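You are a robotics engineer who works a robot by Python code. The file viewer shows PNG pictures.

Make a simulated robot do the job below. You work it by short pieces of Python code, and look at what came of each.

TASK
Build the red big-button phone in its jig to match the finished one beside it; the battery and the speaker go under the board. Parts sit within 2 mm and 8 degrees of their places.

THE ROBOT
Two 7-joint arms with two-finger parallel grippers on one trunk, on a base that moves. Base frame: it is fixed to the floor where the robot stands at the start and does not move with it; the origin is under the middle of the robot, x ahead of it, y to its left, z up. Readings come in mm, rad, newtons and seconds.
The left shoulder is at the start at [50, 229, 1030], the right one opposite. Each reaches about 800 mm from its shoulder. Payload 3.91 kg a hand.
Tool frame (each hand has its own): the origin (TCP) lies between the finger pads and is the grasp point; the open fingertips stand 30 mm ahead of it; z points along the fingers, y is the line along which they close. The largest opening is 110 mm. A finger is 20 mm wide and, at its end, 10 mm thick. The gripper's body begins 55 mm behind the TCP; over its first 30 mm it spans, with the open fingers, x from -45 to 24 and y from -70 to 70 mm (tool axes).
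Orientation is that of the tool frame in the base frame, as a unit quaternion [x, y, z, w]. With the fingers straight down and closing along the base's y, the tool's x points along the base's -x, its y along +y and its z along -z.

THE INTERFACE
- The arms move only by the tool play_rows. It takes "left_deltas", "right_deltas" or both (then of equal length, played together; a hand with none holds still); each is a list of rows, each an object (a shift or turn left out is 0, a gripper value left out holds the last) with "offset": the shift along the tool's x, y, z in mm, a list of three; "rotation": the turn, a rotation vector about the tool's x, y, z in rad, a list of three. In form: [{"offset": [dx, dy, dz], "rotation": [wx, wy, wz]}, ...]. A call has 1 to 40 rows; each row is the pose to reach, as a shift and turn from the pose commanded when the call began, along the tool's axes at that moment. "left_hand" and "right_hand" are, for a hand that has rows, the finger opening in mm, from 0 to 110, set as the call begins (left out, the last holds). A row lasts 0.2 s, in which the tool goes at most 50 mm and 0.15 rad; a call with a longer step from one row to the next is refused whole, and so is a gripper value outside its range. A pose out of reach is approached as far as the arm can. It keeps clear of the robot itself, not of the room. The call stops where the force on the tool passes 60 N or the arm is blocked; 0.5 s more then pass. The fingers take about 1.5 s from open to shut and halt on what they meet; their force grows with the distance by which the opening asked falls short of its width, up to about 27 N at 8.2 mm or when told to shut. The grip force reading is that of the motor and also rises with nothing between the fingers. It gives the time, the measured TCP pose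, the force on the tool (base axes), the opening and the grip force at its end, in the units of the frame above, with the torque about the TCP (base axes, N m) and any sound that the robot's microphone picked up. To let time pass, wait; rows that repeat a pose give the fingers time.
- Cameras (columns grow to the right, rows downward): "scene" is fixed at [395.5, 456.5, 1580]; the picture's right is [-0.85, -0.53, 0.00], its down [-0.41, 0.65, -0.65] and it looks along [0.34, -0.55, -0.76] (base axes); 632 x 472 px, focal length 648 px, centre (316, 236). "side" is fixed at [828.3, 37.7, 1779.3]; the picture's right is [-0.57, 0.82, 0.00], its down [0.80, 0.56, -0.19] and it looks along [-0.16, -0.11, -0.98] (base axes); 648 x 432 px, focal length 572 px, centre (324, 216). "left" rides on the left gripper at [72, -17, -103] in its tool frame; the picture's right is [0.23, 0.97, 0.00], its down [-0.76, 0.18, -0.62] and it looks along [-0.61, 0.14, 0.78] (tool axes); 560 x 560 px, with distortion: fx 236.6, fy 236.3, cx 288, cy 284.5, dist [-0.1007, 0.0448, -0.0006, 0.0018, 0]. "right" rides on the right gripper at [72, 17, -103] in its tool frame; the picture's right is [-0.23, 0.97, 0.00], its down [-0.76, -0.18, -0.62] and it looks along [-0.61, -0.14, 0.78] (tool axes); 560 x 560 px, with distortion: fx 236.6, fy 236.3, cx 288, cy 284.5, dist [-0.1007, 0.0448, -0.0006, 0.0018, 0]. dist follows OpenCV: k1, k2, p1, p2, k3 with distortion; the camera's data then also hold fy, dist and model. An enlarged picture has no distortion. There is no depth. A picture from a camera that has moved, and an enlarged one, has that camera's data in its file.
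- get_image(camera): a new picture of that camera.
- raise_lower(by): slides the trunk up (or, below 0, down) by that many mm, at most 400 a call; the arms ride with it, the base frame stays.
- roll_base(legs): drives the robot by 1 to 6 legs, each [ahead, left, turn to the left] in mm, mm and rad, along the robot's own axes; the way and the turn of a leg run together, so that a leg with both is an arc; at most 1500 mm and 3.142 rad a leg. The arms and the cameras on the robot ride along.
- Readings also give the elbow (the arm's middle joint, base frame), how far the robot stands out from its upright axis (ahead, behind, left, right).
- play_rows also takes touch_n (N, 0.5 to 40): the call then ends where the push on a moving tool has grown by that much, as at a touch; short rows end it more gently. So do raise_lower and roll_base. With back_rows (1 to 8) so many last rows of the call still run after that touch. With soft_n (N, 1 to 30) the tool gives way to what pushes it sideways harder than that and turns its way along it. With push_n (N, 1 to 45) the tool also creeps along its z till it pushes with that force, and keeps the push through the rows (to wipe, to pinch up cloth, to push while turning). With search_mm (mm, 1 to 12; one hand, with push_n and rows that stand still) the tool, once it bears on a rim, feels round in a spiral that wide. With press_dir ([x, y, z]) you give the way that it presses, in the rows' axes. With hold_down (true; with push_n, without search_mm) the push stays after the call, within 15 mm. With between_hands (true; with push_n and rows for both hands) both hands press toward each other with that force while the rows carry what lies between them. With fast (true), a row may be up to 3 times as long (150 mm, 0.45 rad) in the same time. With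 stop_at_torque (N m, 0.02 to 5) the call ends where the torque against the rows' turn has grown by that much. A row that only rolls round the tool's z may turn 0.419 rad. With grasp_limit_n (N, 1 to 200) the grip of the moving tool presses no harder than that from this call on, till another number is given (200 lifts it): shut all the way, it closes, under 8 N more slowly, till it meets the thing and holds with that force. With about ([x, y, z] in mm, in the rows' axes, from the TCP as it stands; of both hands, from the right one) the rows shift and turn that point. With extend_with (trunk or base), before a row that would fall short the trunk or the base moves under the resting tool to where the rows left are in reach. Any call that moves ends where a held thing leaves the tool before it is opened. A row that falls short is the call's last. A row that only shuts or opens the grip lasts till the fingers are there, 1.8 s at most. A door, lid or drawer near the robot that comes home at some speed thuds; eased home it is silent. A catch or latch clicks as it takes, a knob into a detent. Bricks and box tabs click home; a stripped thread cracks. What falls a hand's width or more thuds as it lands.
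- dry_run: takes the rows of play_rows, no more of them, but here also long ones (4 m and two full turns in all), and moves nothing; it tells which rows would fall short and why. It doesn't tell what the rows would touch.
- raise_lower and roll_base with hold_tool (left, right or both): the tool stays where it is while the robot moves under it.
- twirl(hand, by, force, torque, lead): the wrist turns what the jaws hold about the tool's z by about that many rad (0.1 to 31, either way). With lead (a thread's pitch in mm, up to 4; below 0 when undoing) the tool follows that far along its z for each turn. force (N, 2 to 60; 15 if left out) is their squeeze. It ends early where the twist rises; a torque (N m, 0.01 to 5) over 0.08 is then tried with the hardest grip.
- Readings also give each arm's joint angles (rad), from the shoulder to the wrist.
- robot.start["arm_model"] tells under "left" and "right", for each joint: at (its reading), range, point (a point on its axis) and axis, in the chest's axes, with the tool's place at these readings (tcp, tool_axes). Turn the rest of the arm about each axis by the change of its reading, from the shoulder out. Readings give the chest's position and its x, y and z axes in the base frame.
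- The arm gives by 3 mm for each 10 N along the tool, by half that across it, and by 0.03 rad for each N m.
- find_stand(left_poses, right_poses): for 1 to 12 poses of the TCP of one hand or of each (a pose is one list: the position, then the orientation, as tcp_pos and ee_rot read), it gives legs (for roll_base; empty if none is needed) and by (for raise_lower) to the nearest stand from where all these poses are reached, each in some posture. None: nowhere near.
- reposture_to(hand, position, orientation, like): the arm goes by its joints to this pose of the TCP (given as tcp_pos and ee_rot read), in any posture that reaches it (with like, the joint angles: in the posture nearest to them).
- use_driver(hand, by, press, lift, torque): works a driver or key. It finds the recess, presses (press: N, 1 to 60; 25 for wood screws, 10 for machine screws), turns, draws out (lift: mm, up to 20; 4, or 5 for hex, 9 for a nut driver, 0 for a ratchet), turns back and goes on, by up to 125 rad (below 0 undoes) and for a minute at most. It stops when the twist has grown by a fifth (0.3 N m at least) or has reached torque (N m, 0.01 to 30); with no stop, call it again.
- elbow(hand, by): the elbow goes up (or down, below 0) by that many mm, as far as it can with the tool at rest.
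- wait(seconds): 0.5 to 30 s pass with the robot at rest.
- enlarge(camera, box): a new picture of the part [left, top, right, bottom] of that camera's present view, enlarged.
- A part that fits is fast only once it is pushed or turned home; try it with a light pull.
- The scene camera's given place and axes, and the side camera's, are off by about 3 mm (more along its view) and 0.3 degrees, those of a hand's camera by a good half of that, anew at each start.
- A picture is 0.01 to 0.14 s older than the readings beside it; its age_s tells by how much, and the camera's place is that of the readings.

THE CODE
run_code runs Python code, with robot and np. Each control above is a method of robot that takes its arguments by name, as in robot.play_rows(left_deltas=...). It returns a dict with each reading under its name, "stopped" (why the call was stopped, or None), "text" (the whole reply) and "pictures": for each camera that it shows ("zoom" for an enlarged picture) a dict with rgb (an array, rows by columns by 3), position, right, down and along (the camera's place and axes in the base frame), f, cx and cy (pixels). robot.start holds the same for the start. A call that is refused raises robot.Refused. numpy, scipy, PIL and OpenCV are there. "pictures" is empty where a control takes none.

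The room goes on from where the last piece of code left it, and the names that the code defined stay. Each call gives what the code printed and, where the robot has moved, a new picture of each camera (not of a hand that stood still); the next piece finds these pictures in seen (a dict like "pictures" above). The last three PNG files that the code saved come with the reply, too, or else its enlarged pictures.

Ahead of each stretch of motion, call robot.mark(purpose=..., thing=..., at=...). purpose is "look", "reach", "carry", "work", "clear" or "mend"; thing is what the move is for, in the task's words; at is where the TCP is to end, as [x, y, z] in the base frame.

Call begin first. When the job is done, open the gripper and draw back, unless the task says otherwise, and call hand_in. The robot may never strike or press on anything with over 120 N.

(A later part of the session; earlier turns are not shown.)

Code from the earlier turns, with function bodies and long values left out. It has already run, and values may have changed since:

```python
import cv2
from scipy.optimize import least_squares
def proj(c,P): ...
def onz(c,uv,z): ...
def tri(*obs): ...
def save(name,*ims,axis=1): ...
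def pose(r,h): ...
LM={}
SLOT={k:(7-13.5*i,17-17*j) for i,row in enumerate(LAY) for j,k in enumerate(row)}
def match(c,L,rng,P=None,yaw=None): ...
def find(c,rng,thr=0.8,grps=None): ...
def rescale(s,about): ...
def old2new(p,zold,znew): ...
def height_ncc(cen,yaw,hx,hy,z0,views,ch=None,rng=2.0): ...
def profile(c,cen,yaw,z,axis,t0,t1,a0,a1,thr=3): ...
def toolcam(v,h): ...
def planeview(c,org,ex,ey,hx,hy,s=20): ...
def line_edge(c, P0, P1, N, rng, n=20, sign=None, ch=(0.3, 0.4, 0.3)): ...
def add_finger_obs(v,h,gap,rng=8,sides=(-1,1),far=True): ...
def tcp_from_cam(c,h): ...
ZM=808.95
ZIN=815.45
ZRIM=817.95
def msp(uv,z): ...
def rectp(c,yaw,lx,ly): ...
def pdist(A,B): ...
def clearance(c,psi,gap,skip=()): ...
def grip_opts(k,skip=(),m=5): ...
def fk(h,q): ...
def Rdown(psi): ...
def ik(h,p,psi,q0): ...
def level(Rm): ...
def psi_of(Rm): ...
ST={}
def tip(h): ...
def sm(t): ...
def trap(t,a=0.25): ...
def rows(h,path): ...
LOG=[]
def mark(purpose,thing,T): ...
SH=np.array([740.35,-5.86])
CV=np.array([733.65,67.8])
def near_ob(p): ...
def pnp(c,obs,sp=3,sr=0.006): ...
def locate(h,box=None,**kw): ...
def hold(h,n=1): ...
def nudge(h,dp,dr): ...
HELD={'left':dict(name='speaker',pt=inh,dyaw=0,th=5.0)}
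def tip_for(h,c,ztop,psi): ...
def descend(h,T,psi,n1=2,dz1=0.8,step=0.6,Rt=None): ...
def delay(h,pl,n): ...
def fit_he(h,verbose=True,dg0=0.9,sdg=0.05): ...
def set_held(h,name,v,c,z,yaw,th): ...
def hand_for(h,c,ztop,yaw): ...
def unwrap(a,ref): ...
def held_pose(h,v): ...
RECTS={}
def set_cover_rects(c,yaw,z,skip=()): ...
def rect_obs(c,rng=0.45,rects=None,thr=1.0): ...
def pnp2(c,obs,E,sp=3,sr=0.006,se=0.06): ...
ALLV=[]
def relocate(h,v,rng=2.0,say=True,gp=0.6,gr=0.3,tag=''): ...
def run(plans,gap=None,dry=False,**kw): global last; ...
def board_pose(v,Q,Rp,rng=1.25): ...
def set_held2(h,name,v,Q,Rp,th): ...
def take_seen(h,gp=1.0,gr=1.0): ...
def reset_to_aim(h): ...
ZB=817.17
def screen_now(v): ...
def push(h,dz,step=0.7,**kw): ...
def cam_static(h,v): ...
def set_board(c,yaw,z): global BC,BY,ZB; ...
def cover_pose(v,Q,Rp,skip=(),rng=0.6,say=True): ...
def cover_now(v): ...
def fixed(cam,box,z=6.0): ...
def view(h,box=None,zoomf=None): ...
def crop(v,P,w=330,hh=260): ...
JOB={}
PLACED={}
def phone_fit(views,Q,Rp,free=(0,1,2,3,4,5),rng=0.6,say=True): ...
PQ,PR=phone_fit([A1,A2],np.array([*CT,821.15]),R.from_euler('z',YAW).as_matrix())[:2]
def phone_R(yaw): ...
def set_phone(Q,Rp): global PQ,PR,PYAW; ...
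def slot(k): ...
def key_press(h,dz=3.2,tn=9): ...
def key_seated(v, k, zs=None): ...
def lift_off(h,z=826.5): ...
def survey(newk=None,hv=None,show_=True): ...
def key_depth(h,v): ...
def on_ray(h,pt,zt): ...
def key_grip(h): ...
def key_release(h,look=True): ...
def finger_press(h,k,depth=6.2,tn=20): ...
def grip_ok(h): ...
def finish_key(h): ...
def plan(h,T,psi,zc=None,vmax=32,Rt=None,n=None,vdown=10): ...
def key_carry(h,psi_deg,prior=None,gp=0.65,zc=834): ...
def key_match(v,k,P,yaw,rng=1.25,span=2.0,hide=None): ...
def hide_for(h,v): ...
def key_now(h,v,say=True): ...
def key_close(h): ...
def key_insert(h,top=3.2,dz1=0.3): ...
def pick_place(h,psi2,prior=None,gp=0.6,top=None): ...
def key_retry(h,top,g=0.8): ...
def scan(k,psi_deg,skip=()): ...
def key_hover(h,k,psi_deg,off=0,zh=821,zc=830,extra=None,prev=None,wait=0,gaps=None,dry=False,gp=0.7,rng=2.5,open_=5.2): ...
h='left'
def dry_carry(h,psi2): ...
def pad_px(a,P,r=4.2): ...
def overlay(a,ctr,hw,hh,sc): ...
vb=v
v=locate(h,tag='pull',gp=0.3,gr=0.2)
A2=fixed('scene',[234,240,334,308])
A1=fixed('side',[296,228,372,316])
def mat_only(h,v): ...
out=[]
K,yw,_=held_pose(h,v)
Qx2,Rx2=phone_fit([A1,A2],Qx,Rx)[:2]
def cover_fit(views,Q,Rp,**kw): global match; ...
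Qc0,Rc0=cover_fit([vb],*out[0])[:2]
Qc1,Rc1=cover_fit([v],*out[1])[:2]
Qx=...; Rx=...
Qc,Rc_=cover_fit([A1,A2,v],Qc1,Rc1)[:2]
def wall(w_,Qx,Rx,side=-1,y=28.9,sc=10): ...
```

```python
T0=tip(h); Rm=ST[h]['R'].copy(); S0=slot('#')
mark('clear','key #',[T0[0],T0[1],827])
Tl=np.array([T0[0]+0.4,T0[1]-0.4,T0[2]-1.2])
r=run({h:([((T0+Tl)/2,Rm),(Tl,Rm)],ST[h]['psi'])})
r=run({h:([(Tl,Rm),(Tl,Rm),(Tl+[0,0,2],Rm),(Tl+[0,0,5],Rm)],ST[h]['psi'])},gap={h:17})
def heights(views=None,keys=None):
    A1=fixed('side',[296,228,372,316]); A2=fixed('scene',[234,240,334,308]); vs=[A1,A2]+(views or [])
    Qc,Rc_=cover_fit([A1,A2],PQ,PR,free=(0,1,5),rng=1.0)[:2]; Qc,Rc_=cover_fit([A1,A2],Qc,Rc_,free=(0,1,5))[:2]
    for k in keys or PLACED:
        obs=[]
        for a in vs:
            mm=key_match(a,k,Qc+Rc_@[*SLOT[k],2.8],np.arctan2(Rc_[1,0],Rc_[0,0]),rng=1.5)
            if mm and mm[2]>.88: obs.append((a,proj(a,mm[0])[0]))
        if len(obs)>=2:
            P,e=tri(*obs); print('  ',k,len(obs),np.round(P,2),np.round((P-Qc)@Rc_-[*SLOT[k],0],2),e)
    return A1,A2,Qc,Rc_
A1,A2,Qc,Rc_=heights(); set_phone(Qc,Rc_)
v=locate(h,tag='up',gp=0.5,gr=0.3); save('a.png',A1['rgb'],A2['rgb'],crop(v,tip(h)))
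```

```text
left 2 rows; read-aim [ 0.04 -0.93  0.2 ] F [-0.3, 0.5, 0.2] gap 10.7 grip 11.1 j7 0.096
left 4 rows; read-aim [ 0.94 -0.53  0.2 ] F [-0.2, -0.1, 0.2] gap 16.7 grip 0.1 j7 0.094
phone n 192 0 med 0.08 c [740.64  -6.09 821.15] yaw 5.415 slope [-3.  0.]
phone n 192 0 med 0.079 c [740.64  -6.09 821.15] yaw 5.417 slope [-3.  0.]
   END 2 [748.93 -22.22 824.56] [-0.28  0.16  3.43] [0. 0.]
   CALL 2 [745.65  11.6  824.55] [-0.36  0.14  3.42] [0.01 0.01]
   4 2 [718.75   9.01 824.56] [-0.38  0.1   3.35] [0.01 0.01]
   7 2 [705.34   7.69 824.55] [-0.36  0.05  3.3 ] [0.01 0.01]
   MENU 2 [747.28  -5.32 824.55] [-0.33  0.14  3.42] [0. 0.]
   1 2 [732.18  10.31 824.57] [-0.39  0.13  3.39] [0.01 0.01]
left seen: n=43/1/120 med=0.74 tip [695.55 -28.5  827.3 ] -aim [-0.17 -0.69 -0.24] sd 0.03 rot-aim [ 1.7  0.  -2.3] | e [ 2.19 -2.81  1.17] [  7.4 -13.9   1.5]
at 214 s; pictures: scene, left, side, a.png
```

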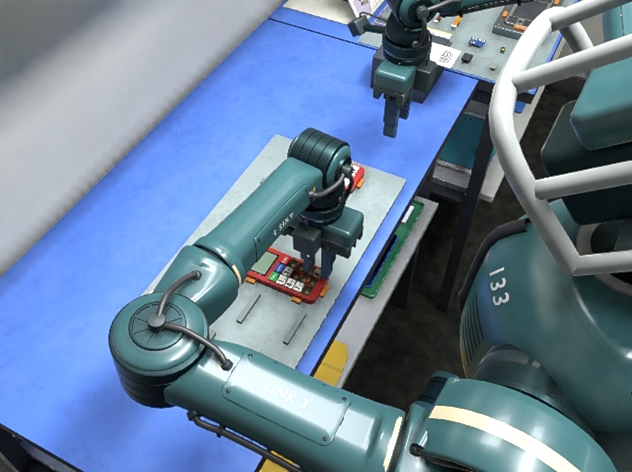

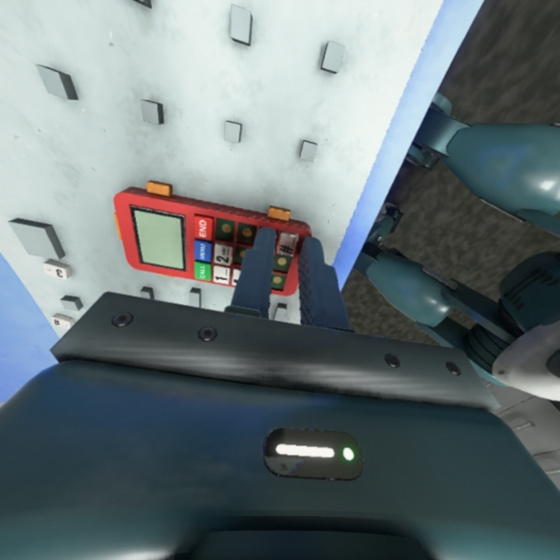

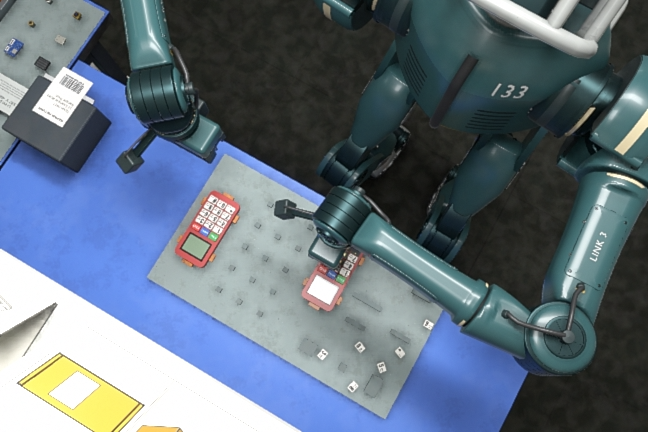

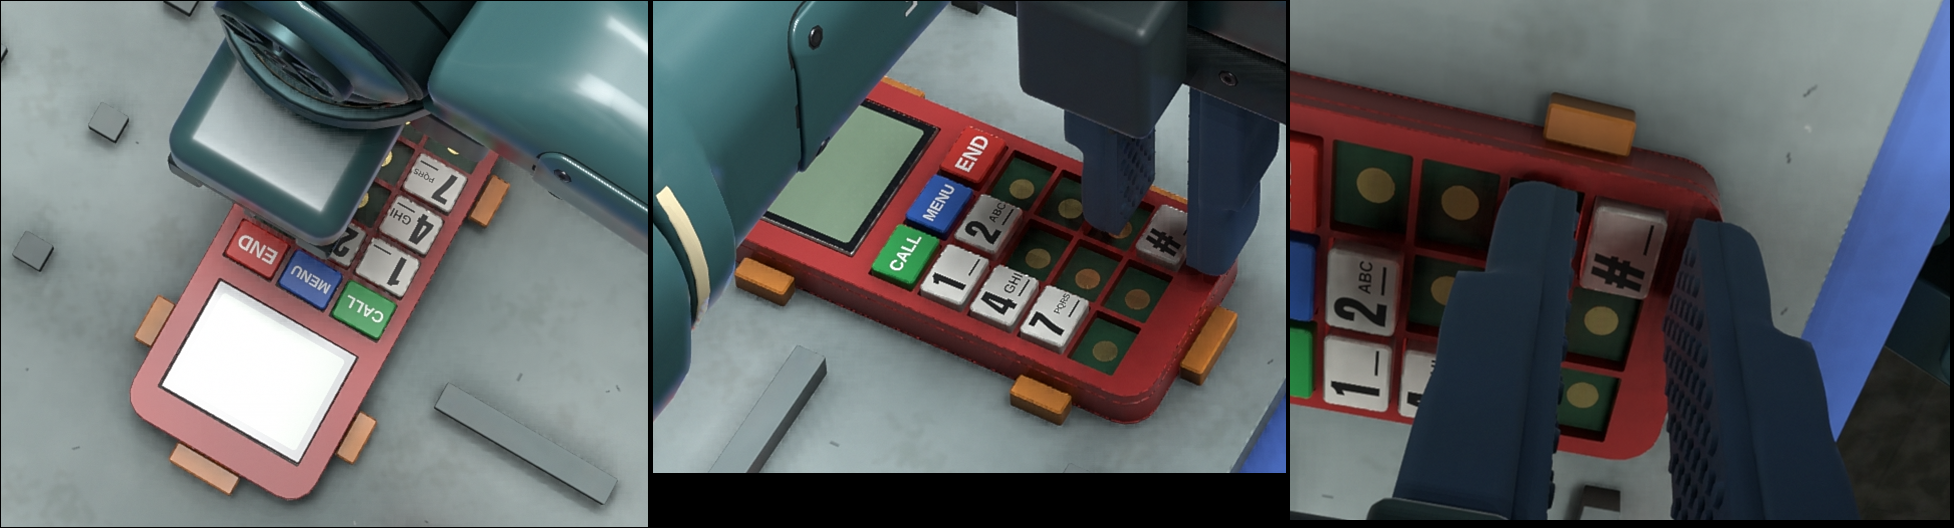

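```python
C0=PQ.copy(); psi=ST[h]['psi']; Rm=Rdown(JOB[h]['psi2'])
mark('mend','board',C0+[0,0,2.6])
r=run({h:plan(h,[C0[0],C0[1],827.3],JOB[h]['psi2'],zc=829.5,vmax=16,vdown=3)},gap={h:3})
v=locate(h,tag='over',gp=0.7,gr=0.3)
zs=np.linspace(C0[2]+4.4,C0[2]+2.5-5.8,7)
r=run({h:([(np.array([C0[0],C0[1],z]),Rm) for z in zs],JOB[h]['psi2'])},touch_n=20)
if not r['stopped']: reset_to_aim(h)
print(r['text'][-60:])
```

```text
left 8 rows; read-aim [-0.18 -0.05  1.3 ] F [0.2, -0.4, 0.2] gap 2.2 grip 0.1 j7 -0.066
left seen: n=57/2/161 med=0.66 tip [740.86  -5.14 828.17] -aim [0.22 0.95 0.87] sd 0.02 rot-aim [ 1.7  0.7 -2.5] | e [ 2.51 -1.54  2.16] [  7.9 -13.3   0.5]
  !! far from aim
left 7 rows; read-aim [ 0.35 -0.07  5.62] F [-1.4, 2.3, 12.7] gap 2.2 grip 0.1 j7 -0.065
62, 0.0009], [0.0062, 1.0, -0.0001], [-0.0009, 0.0001, 1.0]]
at 218 s; pictures: scene, left, side, 1408_zoom.png, 1409_zoom.png, 1410_zoom.png
```

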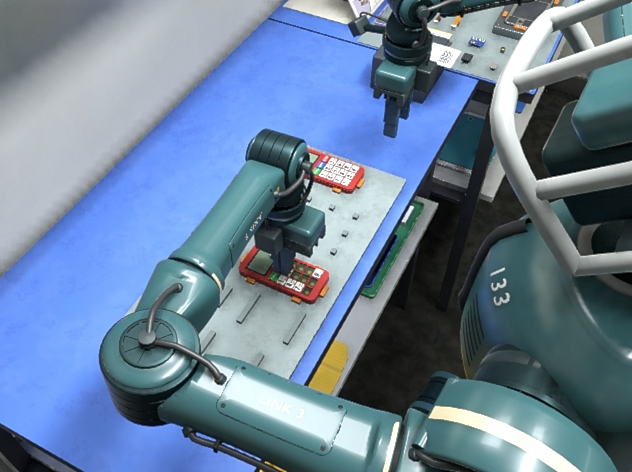

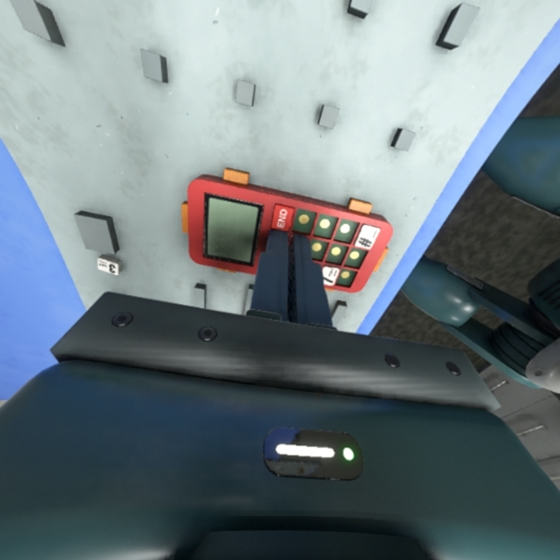

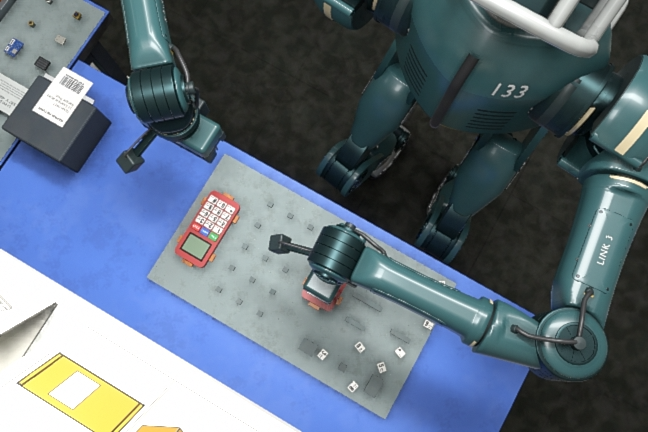

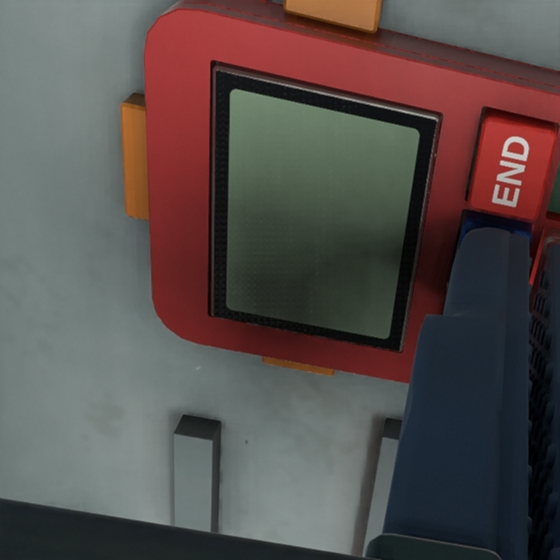

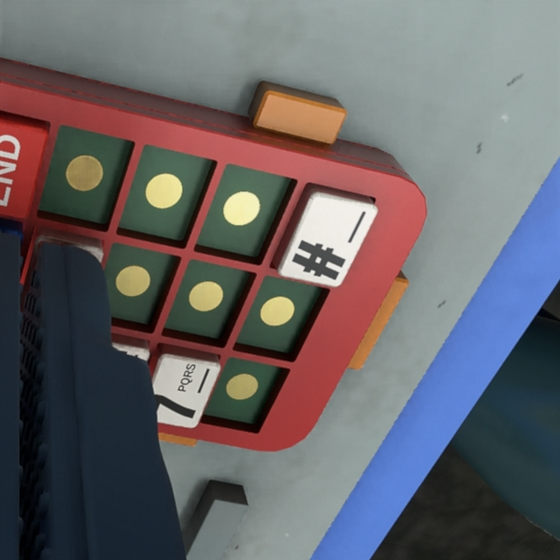

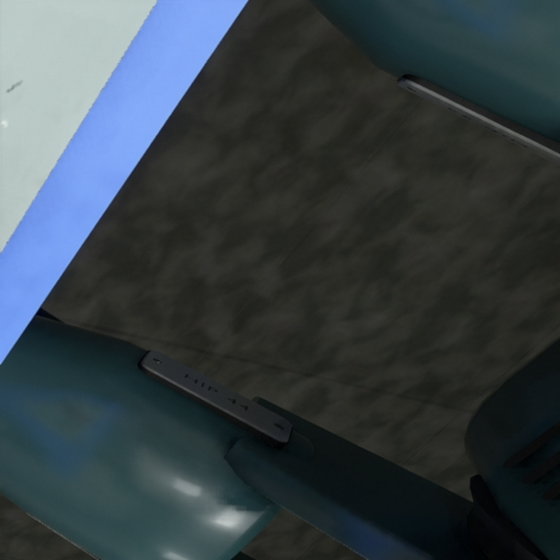

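```python
v=view(h); mat_only(h,v)
A1,A2,Qc,Rc_=heights([v],keys=['CALL','END','1','4','7','#'])
save('a.png',A1['rgb'],A2['rgb'],crop(v,v['tip']))
```

```text
mat only n 17 med 0.83 tip [740.45  -6.08 822.81]
phone n 158 0 med 0.072 c [740.59  -5.97 821.15] yaw 5.444 slope [-3.  0.]
phone n 158 0 med 0.072 c [740.59  -5.97 821.15] yaw 5.449 slope [-3.  0.]
   # 2 [695.54 -27.92 823.19] [ 0.06 -0.57  1.9 ] [0.02 0.02]
at 218 s; pictures: a.png
```

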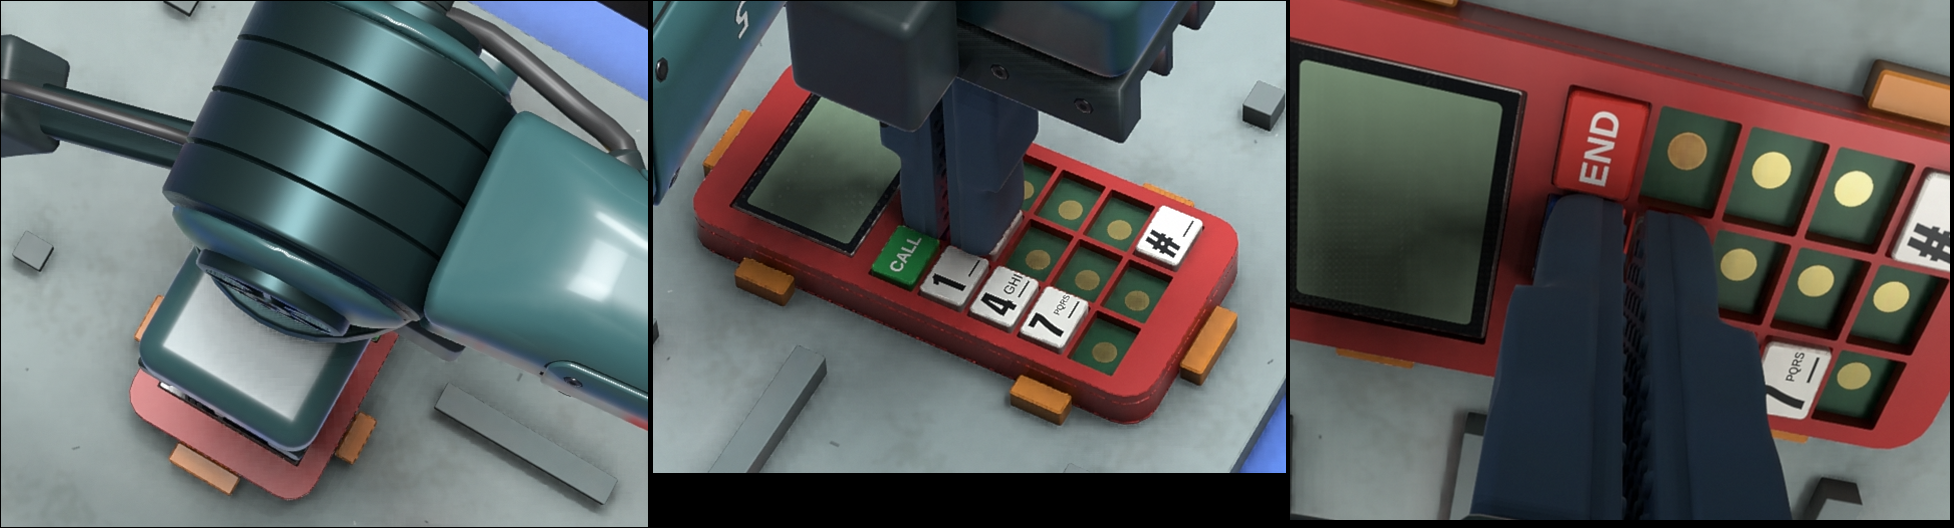

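```python
def loc_cover(h,v):
    offs=[k for k in LM if k.startswith('p') and LM[k].get('on',True)]
    for k in offs: LM[k]['on']=False
    try:
        for it in range(2):
            o=find(v,1.5,0.87); s=pnp(v,o) if it==0 else None; o=find(v,0.625,0.84); E=rect_obs(v,rng=1.0 if it==0 else .5); s=pnp2(v,o,E)
        p,Rm=tcp_from_cam(v,h); v['tool']=(p,Rm); v['tip']=p+30*Rm[:,2]; print('cover-based n',len(o),len(E),'med',round(np.median(np.abs(s.fun[:-6])),2),'tip',v['tip'])
    finally:
        for k in offs: LM[k]['on']=True
    return v
set_phone(Qc,Rc_); v=view(h); loc_cover(h,v)
for k in ['CALL','END','1','4','7','#']:
    obs=[]
    for nm,a in (('scene',A2),('hand',v)):
        P=Qc+Rc_@[*SLOT[k],2.6]; mm=key_match(a,k,P,PYAW,rng=1.5)
        if mm and mm[2]>.8: obs.append((a,proj(a,mm[0])[0])); print(k,nm,np.round((mm[0]-P)@Rc_,2)[:2],round(mm[2],2))
    if len(obs)>=2: P,e=tri(*obs); print('     ',k,np.round(P,2),np.round((P-Qc)@Rc_-[*SLOT[k],0],2),e)
for k in ['6','9','5','8','0','*']:
    P=Qc+Rc_@[*SLOT[k],-3.6]; o=[]
    for a in (A2,v):
        px,rad,e=pad_px(a,P)
        if e<.7 and 2.8<rad<3.2: o.append((a,px))
    if len(o)>1: X,e=tri(*o); print('   pad',k,X,(X-Qc)@Rc_-[*SLOT[k],0],e)
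```

```text
cover-based n 41 157 med 0.57 tip [740.59  -6.08 823.44]
CALL scene [-0.14 -0.26] 0.98
END hand [-0.01 -0.48] 0.99
1 scene [-0.13 -0.24] 0.98
4 scene [-0.16 -0.17] 0.97
7 scene [-0.15 -0.14] 0.97
7 hand [ 0.09 -0.66] 0.81
      7 [705.64   7.38 823.47] [-0.03 -0.39  2.22] [0.02 0.02]
# scene [-0.16 -0.1 ] 0.97
# hand [ 0.16 -0.54] 0.98
      # [695.43 -27.73 823.49] [-0.03 -0.37  2.2 ] [0.01 0.01]
   pad 6 [722.3  -25.15 817.04] [-0.02 -0.36 -4.17] [0.01 0.01]
   pad 9 [708.88 -26.42 817.07] [ 0.01 -0.35 -4.18] [0.01 0.01]
   pad 5 [720.7   -8.24 817.06] [-0.   -0.37 -4.15] [0. 0.]
   pad 8 [707.26  -9.51 817.09] [ 0.   -0.36 -4.16] [0. 0.]
   pad 0 [693.83 -10.78 817.07] [ 0.   -0.35 -4.22] [0. 0.]
   pad * [692.21   6.14 817.07] [ 0.   -0.36 -4.22] [0.01 0.01]
at 218 s; pictures: 1437_zoom.png, 1438_zoom.png, 1439_zoom.png
```

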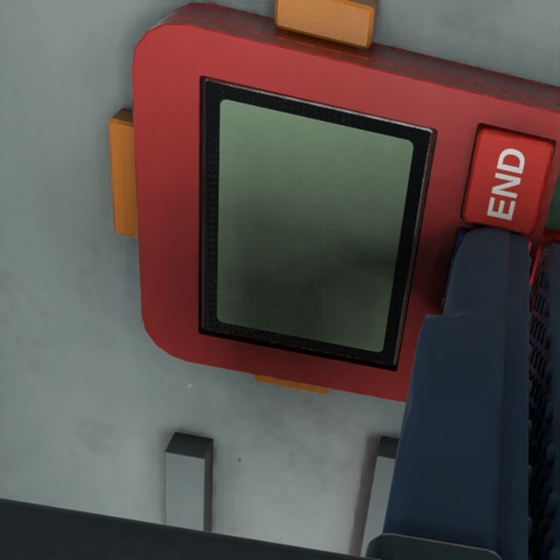

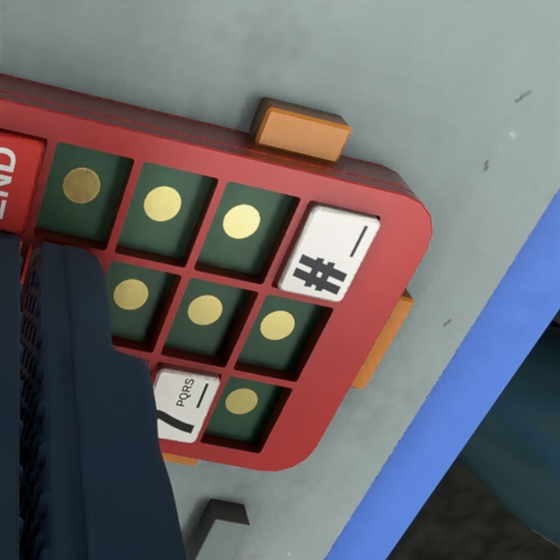

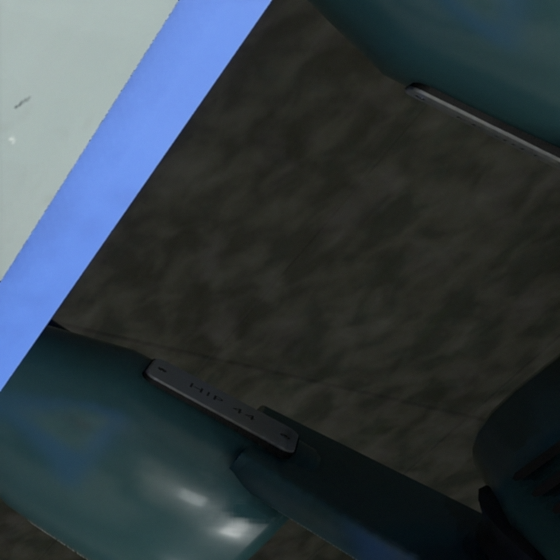

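```python
T0=tip(h); Rm=ST[h]['R'].copy(); print(T0)
path=[(T0+np.array([-0.1,0.2,-0.8])*i,Rm) for i in range(1,5)]; path+=[path[-1]]*2
r=run({h:(path,ST[h]['psi'])},touch_n=14)
if not r['stopped']: reset_to_aim(h)
v=view(h); loc_cover(h,v)
A2=fixed('scene',[234,240,334,308])
def rel(keys=('CALL','END','1','4','7','#')):
    Qs,Rs=cover_fit([A2],PQ,PR,free=(0,1,5),rng=1.0,say=False)[:2]; Qs,Rs=cover_fit([A2],Qs,Rs,free=(0,1,5))[:2]
    for k in keys:
        for nm,a,(Qx,Rx) in (('scene',A2,(Qs,Rs)),('hand',v,(PQ,PR))):
            P=Qx+Rx@[*SLOT[k],2.6]; mm=key_match(a,k,P,PYAW,rng=1.5)
            if mm and mm[2]>.85: print(k,nm,np.round((mm[0]-P)@Rx,2)[:2],round(mm[2],2))
rel(); save('a.png',A2['rgb'],crop(v,v['tip']))
```

```text
[740.64  -6.09 817.85]
  !! far from aim
left 6 rows; read-aim [ 0.75 -0.87  8.62] F [0.1, 0.9, 19.9] gap 1.9 grip 0.2 j7 -0.063
cover-based n 5 46 med 0.73 tip [740.66  -5.53 819.13]
phone n 137 0 med 0.07 c [740.62  -6.04 821.15] yaw 5.217 slope [-3.  0.]
CALL scene [-0.24 -0.16] 0.98
END hand [ 0.03 -1.41] 0.95
1 scene [-0.21 -0.2 ] 0.97
4 scene [-0.24 -0.15] 0.97
7 scene [-0.24 -0.16] 0.97
# scene [-0.12 -0.17] 0.97
at 220 s; pictures: scene, side, a.png
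```

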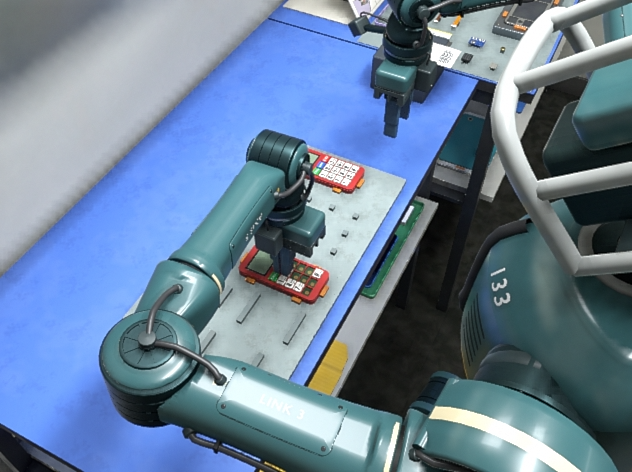

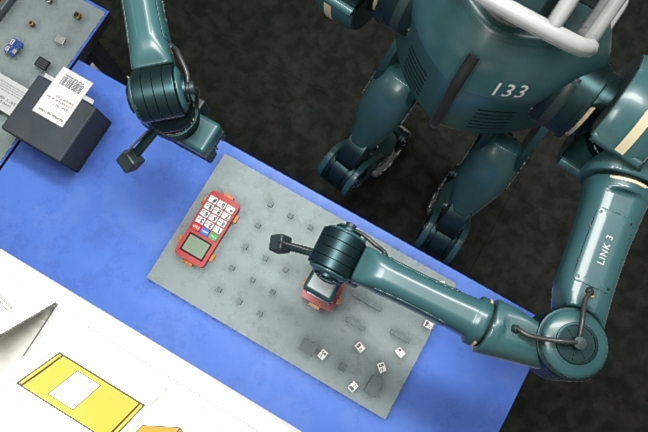

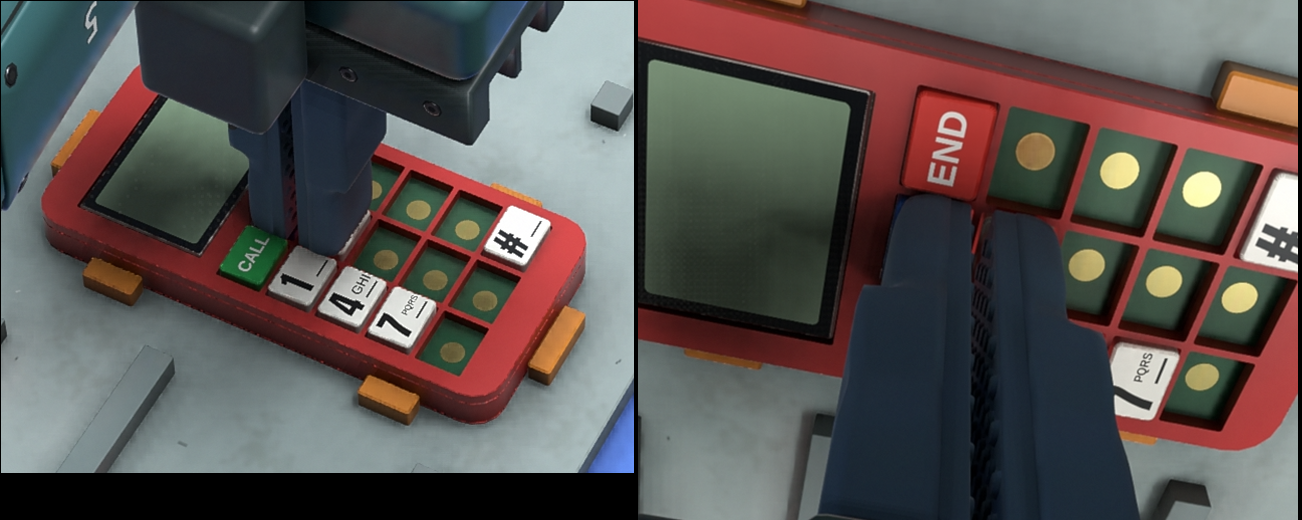

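```python
T0=tip(h); Rm=ST[h]['R'].copy(); mark('clear','board',[T0[0],T0[1],828])
r=run({h:([(np.array([T0[0],T0[1]-0.4,zz]),Rm) for zz in (818.5,823,826.5,828)],ST[h]['psi'])})
A1=fixed('side',[296,228,372,316]); A2=fixed('scene',[234,240,334,308])
Qc,Rc_=cover_fit([A2],PQ,PR,free=(0,1,5),rng=1.0)[:2]; Qc,Rc_=cover_fit([A2],Qc,Rc_,free=(0,1,5))[:2]; set_phone(Qc,Rc_)
v=view(h); loc_cover(h,v)
def keyz(views,keys=None):
    for k in keys or PLACED:
        obs=[]
        for a in views:
            mm=key_match(a,k,PQ+PR@[*SLOT[k],2.8],PYAW,rng=1.5)
            if mm and mm[2]>.85: obs.append((a,proj(a,mm[0])[0]))
        if len(obs)>=2:
            P,e=tri(*obs); print('  ',k,len(obs),np.round(P,2),np.round((P-PQ)@PR-[*SLOT[k],0],2),e)
    for k in SLOT:
        if k in PLACED or k=='#': continue
        P=PQ+PR@[*SLOT[k],-3.6]; o=[]
        for a in views:
            px,rad,e=pad_px(a,P)
            if e<.7 and 2.8<rad<3.2: o.append((a,px))
        if len(o)>1: X,e=tri(*o); print('   pad',k,X,(X-PQ)@PR-[*SLOT[k],0],e)
keyz([A2,v],['CALL','END','1','4','7','#']); save('a.png',A2['rgb'],crop(v,v['tip']))
```

```text
left 4 rows; read-aim [-1.45 -0.37 -0.03] F [0.1, 0.1, 0.1] gap 2.2 grip 0.0 j7 -0.061
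phone n 141 0 med 0.069 c [740.68  -6.14 821.15] yaw 5.237 slope [-3.  0.]
phone n 141 0 med 0.07 c [740.68  -6.14 821.15] yaw 5.237 slope [-3.  0.]
cover-based n 50 156 med 0.69 tip [739.31  -5.84 826.84]
   # 2 [695.12 -27.55 823.56] [-0.32 -0.16  2.27] [0. 0.]
   pad 5 [720.44  -8.1  817.12] [-0.32 -0.1  -4.09] [0.01 0.01]
   pad 6 [722.01 -25.03 817.12] [-0.3  -0.11 -4.09] [0. 0.]
   pad 8 [707.    -9.34 817.13] [-0.32 -0.11 -4.12] [0.01 0.01]
   pad 9 [708.57 -26.28 817.14] [-0.29 -0.12 -4.11] [0. 0.]
   pad * [691.96   6.34 817.16] [-0.36 -0.12 -4.14] [0.03 0.03]
   pad 0 [693.55 -10.59 817.17] [-0.32 -0.12 -4.12] [0.01 0.01]
at 221 s; pictures: scene, left, side, a.png
```

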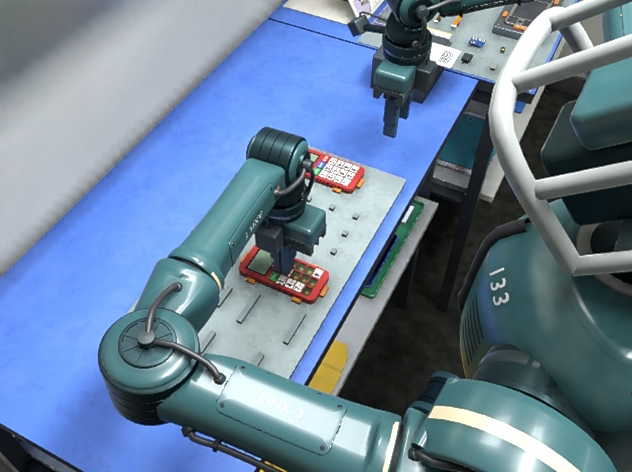

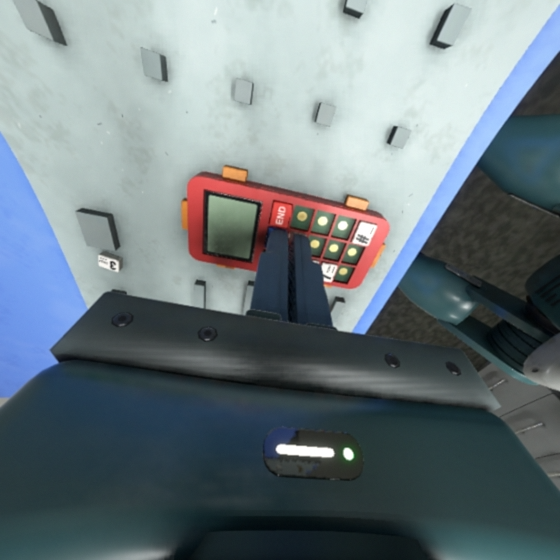

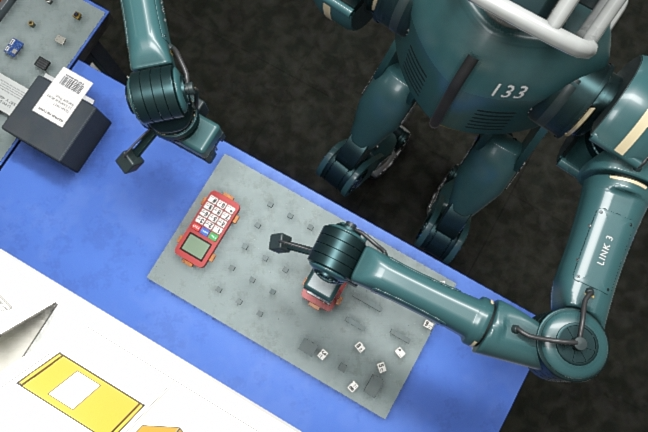

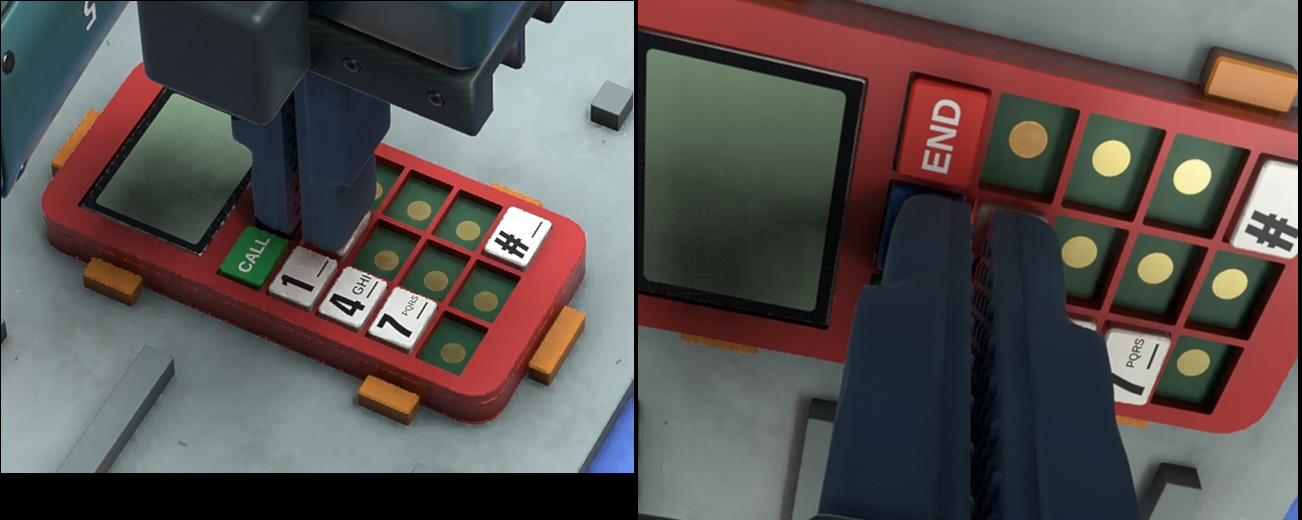

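```python
print('ZM',ZM,'ZIN',ZIN,'ZRIM',ZRIM,'ZB',ZB); print({k:np.round(v_,2).tolist() for k,v_ in PLACED.items()}); print(SLOT)
PLACED['#']=np.array([*SLOT['#'],2.5,0])
BQ=dict(d=np.zeros(3),yaw=0.)
def keys_seen(views,Q,Rp,keys,say=False,thr=.9):
    yw=np.arctan2(Rp[1,0],Rp[0,0]); out={}
    for k in keys:
        obs=[]
        for a in views:
            mm=key_match(a,k,Q+Rp@[*SLOT[k],2.6],yw,rng=1.5)
            if mm and mm[2]>thr: obs.append((a,proj(a,mm[0])[0]))
        if obs: out[k]=obs
    return out
def survey(newk=None,hv=None):
    """cover from its edges; board from its keys"""
    A1=fixed('side',[296,228,372,316]); A2=fixed('scene',[234,240,334,308]); good=[]
    if newk: PLACED[newk]=np.array([*SLOT[newk],2.5,0])
    for a in (A1,A2):
        try:
            Q,Rp,n,npt,med=cover_fit([a],PQ,PR,free=(0,1,5),rng=0.9,say=False); nexp=40+16*(15-len(PLACED))
            if n>0.6*nexp and med<0.12: good.append(a)
        except Exception as e: pass
    if good:
        Q,Rp=cover_fit(good,PQ,PR,free=(0,1,5),rng=0.9,say=False)[:2]; Q,Rp=cover_fit(good,Q,Rp,free=(0,1,5))[:2]
    else: Q,Rp=PQ,PR; print('phone hidden')
    ks=keys_seen([A1,A2]+([hv] if hv is not None else []),Q,Rp,list(PLACED))
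    two={k:tri(*o)[0] for k,o in ks.items() if len(o)>1}
    zk=np.median([P[2] for k,P in two.items()]) if two else 823.65
    pts={k:(two[k] if k in two else onz(*o[0],zk)) for k,o in ks.items()}
    old=[k for k in pts if k!=newk]
    if len(old)>=3:
        L=np.array([SLOT[k] for k in old]); D=np.array([((pts[k]-Q)@Rp)[:2] for k in old])-L
        s=least_squares(lambda x:(D-x[:2]-x[2]*np.c_[-L[:,1],L[:,0]]).ravel()/.03,np.zeros(3),loss='cauchy'); x=s.x
        BQ.update(d=np.array([x[0],x[1],zk-Q[2]]),yaw=x[2]); print('board in cover',np.round(x[:2],2),'yaw',round(np.degrees(x[2]),2),'key tops',round(zk,2),'n',len(old),len(two))
        for k in PLACED:
            l=np.array(SLOT[k]); xy=l+x[:2]+x[2]*np.array([-l[1],l[0]]); PLACED[k]=np.r_[xy,zk-(Q+Rp@[*l,0])[2],x[2]]
    if newk in pts: print(f'placed {newk}: off from board place',np.round(((pts[newk]-Q)@Rp)[:2]-PLACED[newk][:2],2),'top z',round(pts[newk][2],2),'views',len(ks[newk]))
    elif newk: print(newk,'unseen')
    set_phone(Q,Rp); return A1,A2
ST[h]['view']=v; take_seen(h,0.7,0.3)
scan('*',166); scan('0',165); scan('9',4); scan('8',79); scan('6',-57); scan('5',233)
r=key_hover(h,'*',166,off=-1.5,dry=True)
```

```text
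ZM 808.95 ZIN 815.45 ZRIM 817.95 ZB 817.2
{'END': [6.91, -17.03, 2.6, 0.0], 'CALL': [6.94, 16.97, 2.6, 0.02], '4': [-20.07, 17.0, 2.54, 0.01], '7': [-33.55, 17.0, 2.49, 0.02], 'MENU': [6.92, -0.02, 2.62, -0.02], '2': [-6.59, -0.02, 2.6, -0.01], '1': [-6.57, 16.98, 2.59, 0.01]}
{'CALL': (7.0, 17), 'MENU': (7.0, 0), 'END': (7.0, -17), '1': (-6.5, 17), '2': (-6.5, 0), '3': (-6.5, -17), '4': (-20.0, 17), '5': (-20.0, 0), '6': (-20.0, -17), '7': (-33.5, 17), '8': (-33.5, 0), '9': (-33.5, -17), '*': (-47.0, 17), '0': (-47.0, 0), '#': (-47.0, -17)}
* 165.2 15 [(-4, (7.0, 'barB')), (-2, (5.1, 'barB')), (0, (3.2, 'barB')), (2, (1.4, 'barB')), (4, (-0.5, 'barB')), (7, (-3.3, 'barB'))]
0 164.2 15 [(-4, (12.2, 'bar1')), (-2, (10.3, 'bar1')), (0, (8.4, 'bar1')), (2, (6.5, 'bar1')), (4, (4.7, 'bar1')), (7, (1.9, 'bar1'))]
9 3.7 15 [(-4, (18.0, 'barA')), (-2, (20.0, 'barA')), (0, (22.0, 'barA')), (2, (24.0, 'barA')), (4, (22.1, 'barB')), (7, (19.1, 'barB'))]
8 78.9 15 [(-4, (6.8, 'blkC')), (-2, (4.9, 'blkC')), (0, (3.0, 'blkC')), (2, (1.1, 'blkC')), (4, (-0.8, 'blkC')), (7, (-3.7, 'blkC'))]
6 -57.1 15 [(-4, (9.9, 'barA')), (-2, (8.1, 'barA')), (0, (6.4, 'barA')), (2, (4.9, 'barA')), (4, (3.9, 'barA')), (7, (2.5, 'barA'))]
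5 232.6 11.5 [(-4, (-6.0, 'blkC')), (-2, (-4.7, 'blkC')), (0, (-3.2, 'blkC')), (2, (-1.8, 'blkC')), (4, (-0.6, 'blkC')), (7, (2.4, 'blkC'))]
* psi 165.4 clear (4.7, 'barB')
every row is in reach
at 221 s; pictures: scene, side
```

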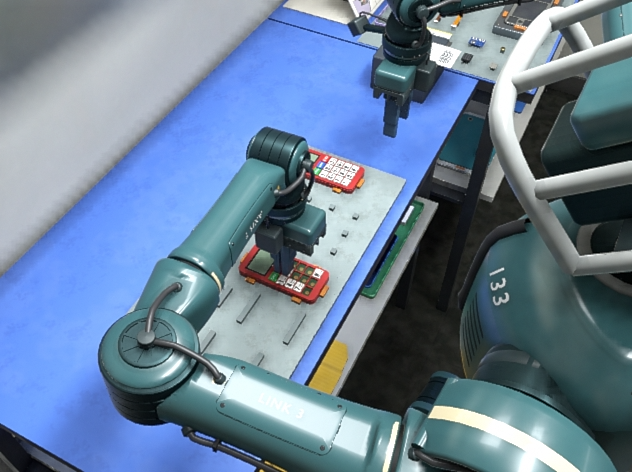

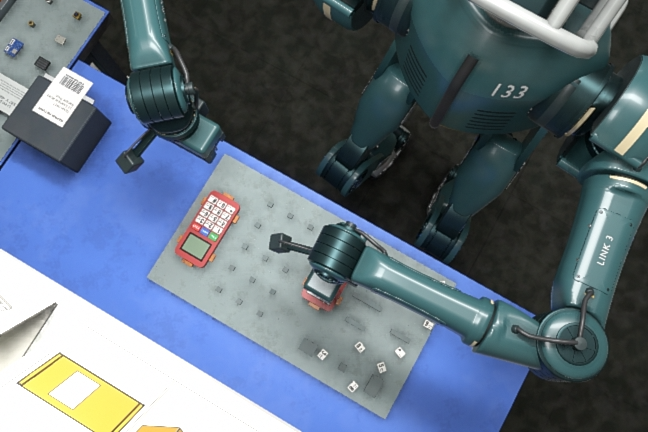

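```python
v=key_hover(h,'*',166,off=-1.5,prev='#')
```

```text
* psi 165.4 clear (4.7, 'barB')
left 15 rows; read-aim [1.26 0.8  0.97] F [-0.1, 0.4, 0.6] gap 20.0 grip 0.1 j7 0.794
phone n 304 0 med 0.057 c [740.63  -6.08 821.15] yaw 5.34 slope [-3.  0.]
board in cover [-0.34 -0.11] yaw -0.01 key tops 823.63 n 7 8
placed #: off from board place [ 0.01 -0.01] top z 823.62 views 2
left seen: n=45/9/47 med=0.67 tip [788.85 158.88 820.89] -aim [ 0.42  0.34 -0.11] sd 0.04 rot-aim [-0.  -4.1  3.3] | e [ 2.09 -1.6   0.98] [  7.  -17.7   4.6]
at 225 s; pictures: scene, left, side, a.png
```

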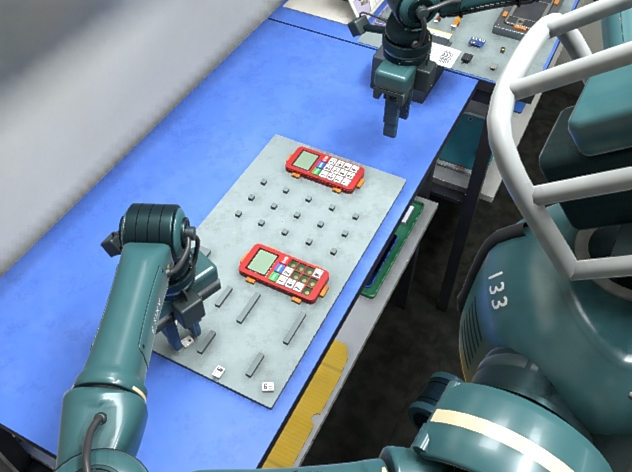

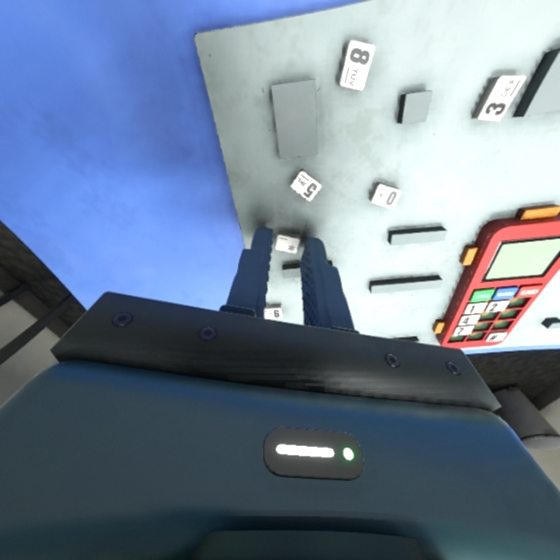

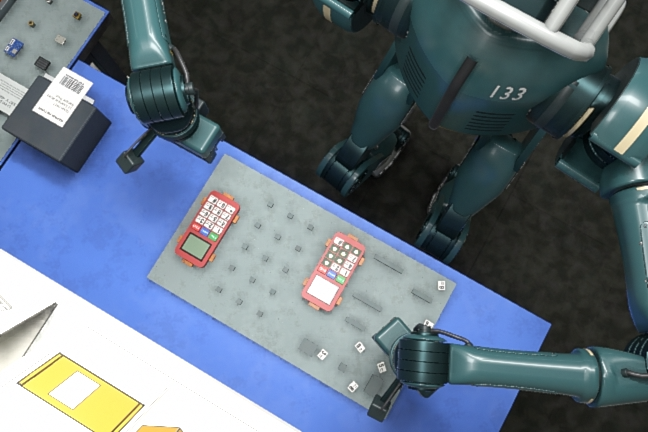

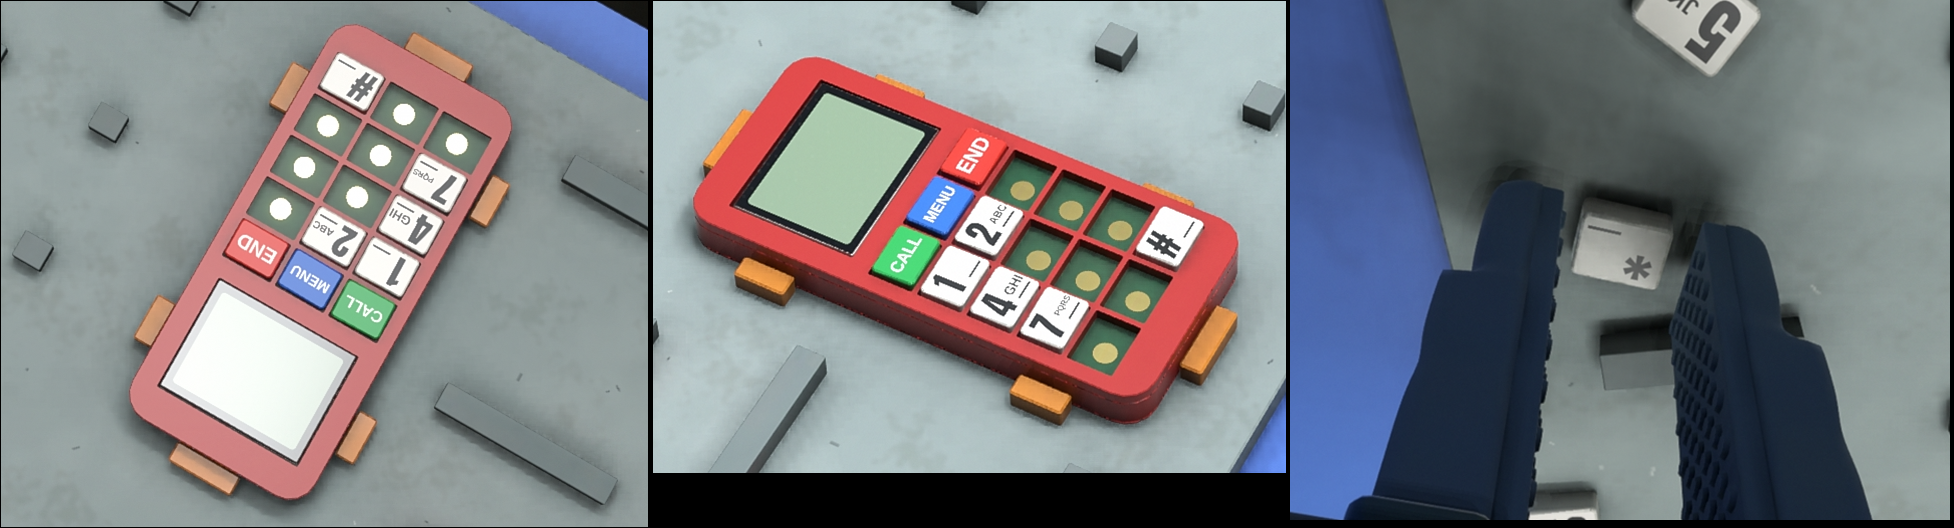

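```python
def key_carry(h,psi_deg,prior=None,gp=0.65,zc=834):
    k=HELD[h]['name']; S0=slot(k)
    T,Rt=hand_for(h,S0,S0[2]+6.4+1.9,PYAW); psi=unwrap(psi_of(Rt),np.radians(psi_deg)); assert abs(psi-np.radians(psi_deg))<.2
    JOB[h]['psi2']=psi
    if prior is not None:
        d=np.zeros(3); d[:len(prior)]=np.array(prior)-ST[h]['ep'][:len(prior)]; d[2]=min(d[2],0); nudge(h,d,np.zeros(3))
    mark('carry',f'key {k}',T-[0,0,5.9])
    r=run({h:plan(h,T,psi,zc=zc,Rt=Rt,vmax=26,vdown=3.5)})
    v=locate(h,tag='carry',gp=gp,gr=0.65,rng=2.5); key_now(h,v); return v
if dry_carry(h,5.3): res=pick_place(h,5,prior=(2.3,-1.9,1.2),gp=0.65)
```

```text
every row is in reach
left 4 rows; read-aim [-0.73 -0.74  0.49] F [-0.5, 0.0, 0.0] gap 20.0 grip 0.0 j7 0.796
left seen: n=44/7/35 med=0.82 tip [788.17 158.58 813.59] -aim [-0.26  0.03  0.13] sd 0.04 rot-aim [-0.1 -3.5  2.6] | e [ 1.64 -1.67  1.15] [  7.  -18.8   5.2]
left 1 rows; read-aim [-0.3  -0.43  0.1 ] F [-0.2, -0.2, 0.0] gap 14.7 grip 8.1 j7 0.796
left seen: n=34/7/33 med=0.74 tip [788.28 158.73 813.38] -aim [ 0.04  0.16 -0.16] sd 0.06 rot-aim [-0.1 -3.   2.4] | e [ 1.73 -1.52  0.94] [  6.9 -19.3   5.8]
key ncc 0.872 yaw vs pads 0.34 before [-1.24 -0.04 28.23] after [-1.3   0.13 28.02] seen [-1.58 -0.06 28.02] -> in hand [-1.56 -0.07 27.98] depth 2.02 chi 1.8
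left 28 rows; read-aim [ 1.89 -0.28  0.29] F [0.5, 0.8, 0.0] gap 14.7 grip 7.6 j7 -1.477
left seen: n=104/3/72 med=0.55 tip [691.23   6.74 827.71] -aim [0.54 0.35 0.14] sd 0.01 rot-aim [ 2.5 -6.4 -0.6] | e [ 2.65 -1.63  1.19] [  9.5 -23.6   3.5]
key *: off [0.56 0.33] top over cover 8.45 yaw -0.19 slip [0.   0.04] ncc 0.973
left 8 rows; read-aim [-0.57  0.89  0.03] F [-0.1, 0.2, 0.0] gap 14.7 grip 8.3 j7 -1.48
left seen: n=104/3/69 med=0.56 tip [690.77   6.31 823.82] -aim [ 0.07 -0.08 -0.17] sd 0.01 rot-aim [-1.9  0.6  1.1] | e [ 2.62 -1.75  0.96] [  6.8 -20.7   4.8]
key *: off [ 0.07 -0.05] top over cover 4.54 yaw 0.06 slip [0.   0.03] ncc 0.979
at 234 s; pictures: scene, left, side, a.png
```

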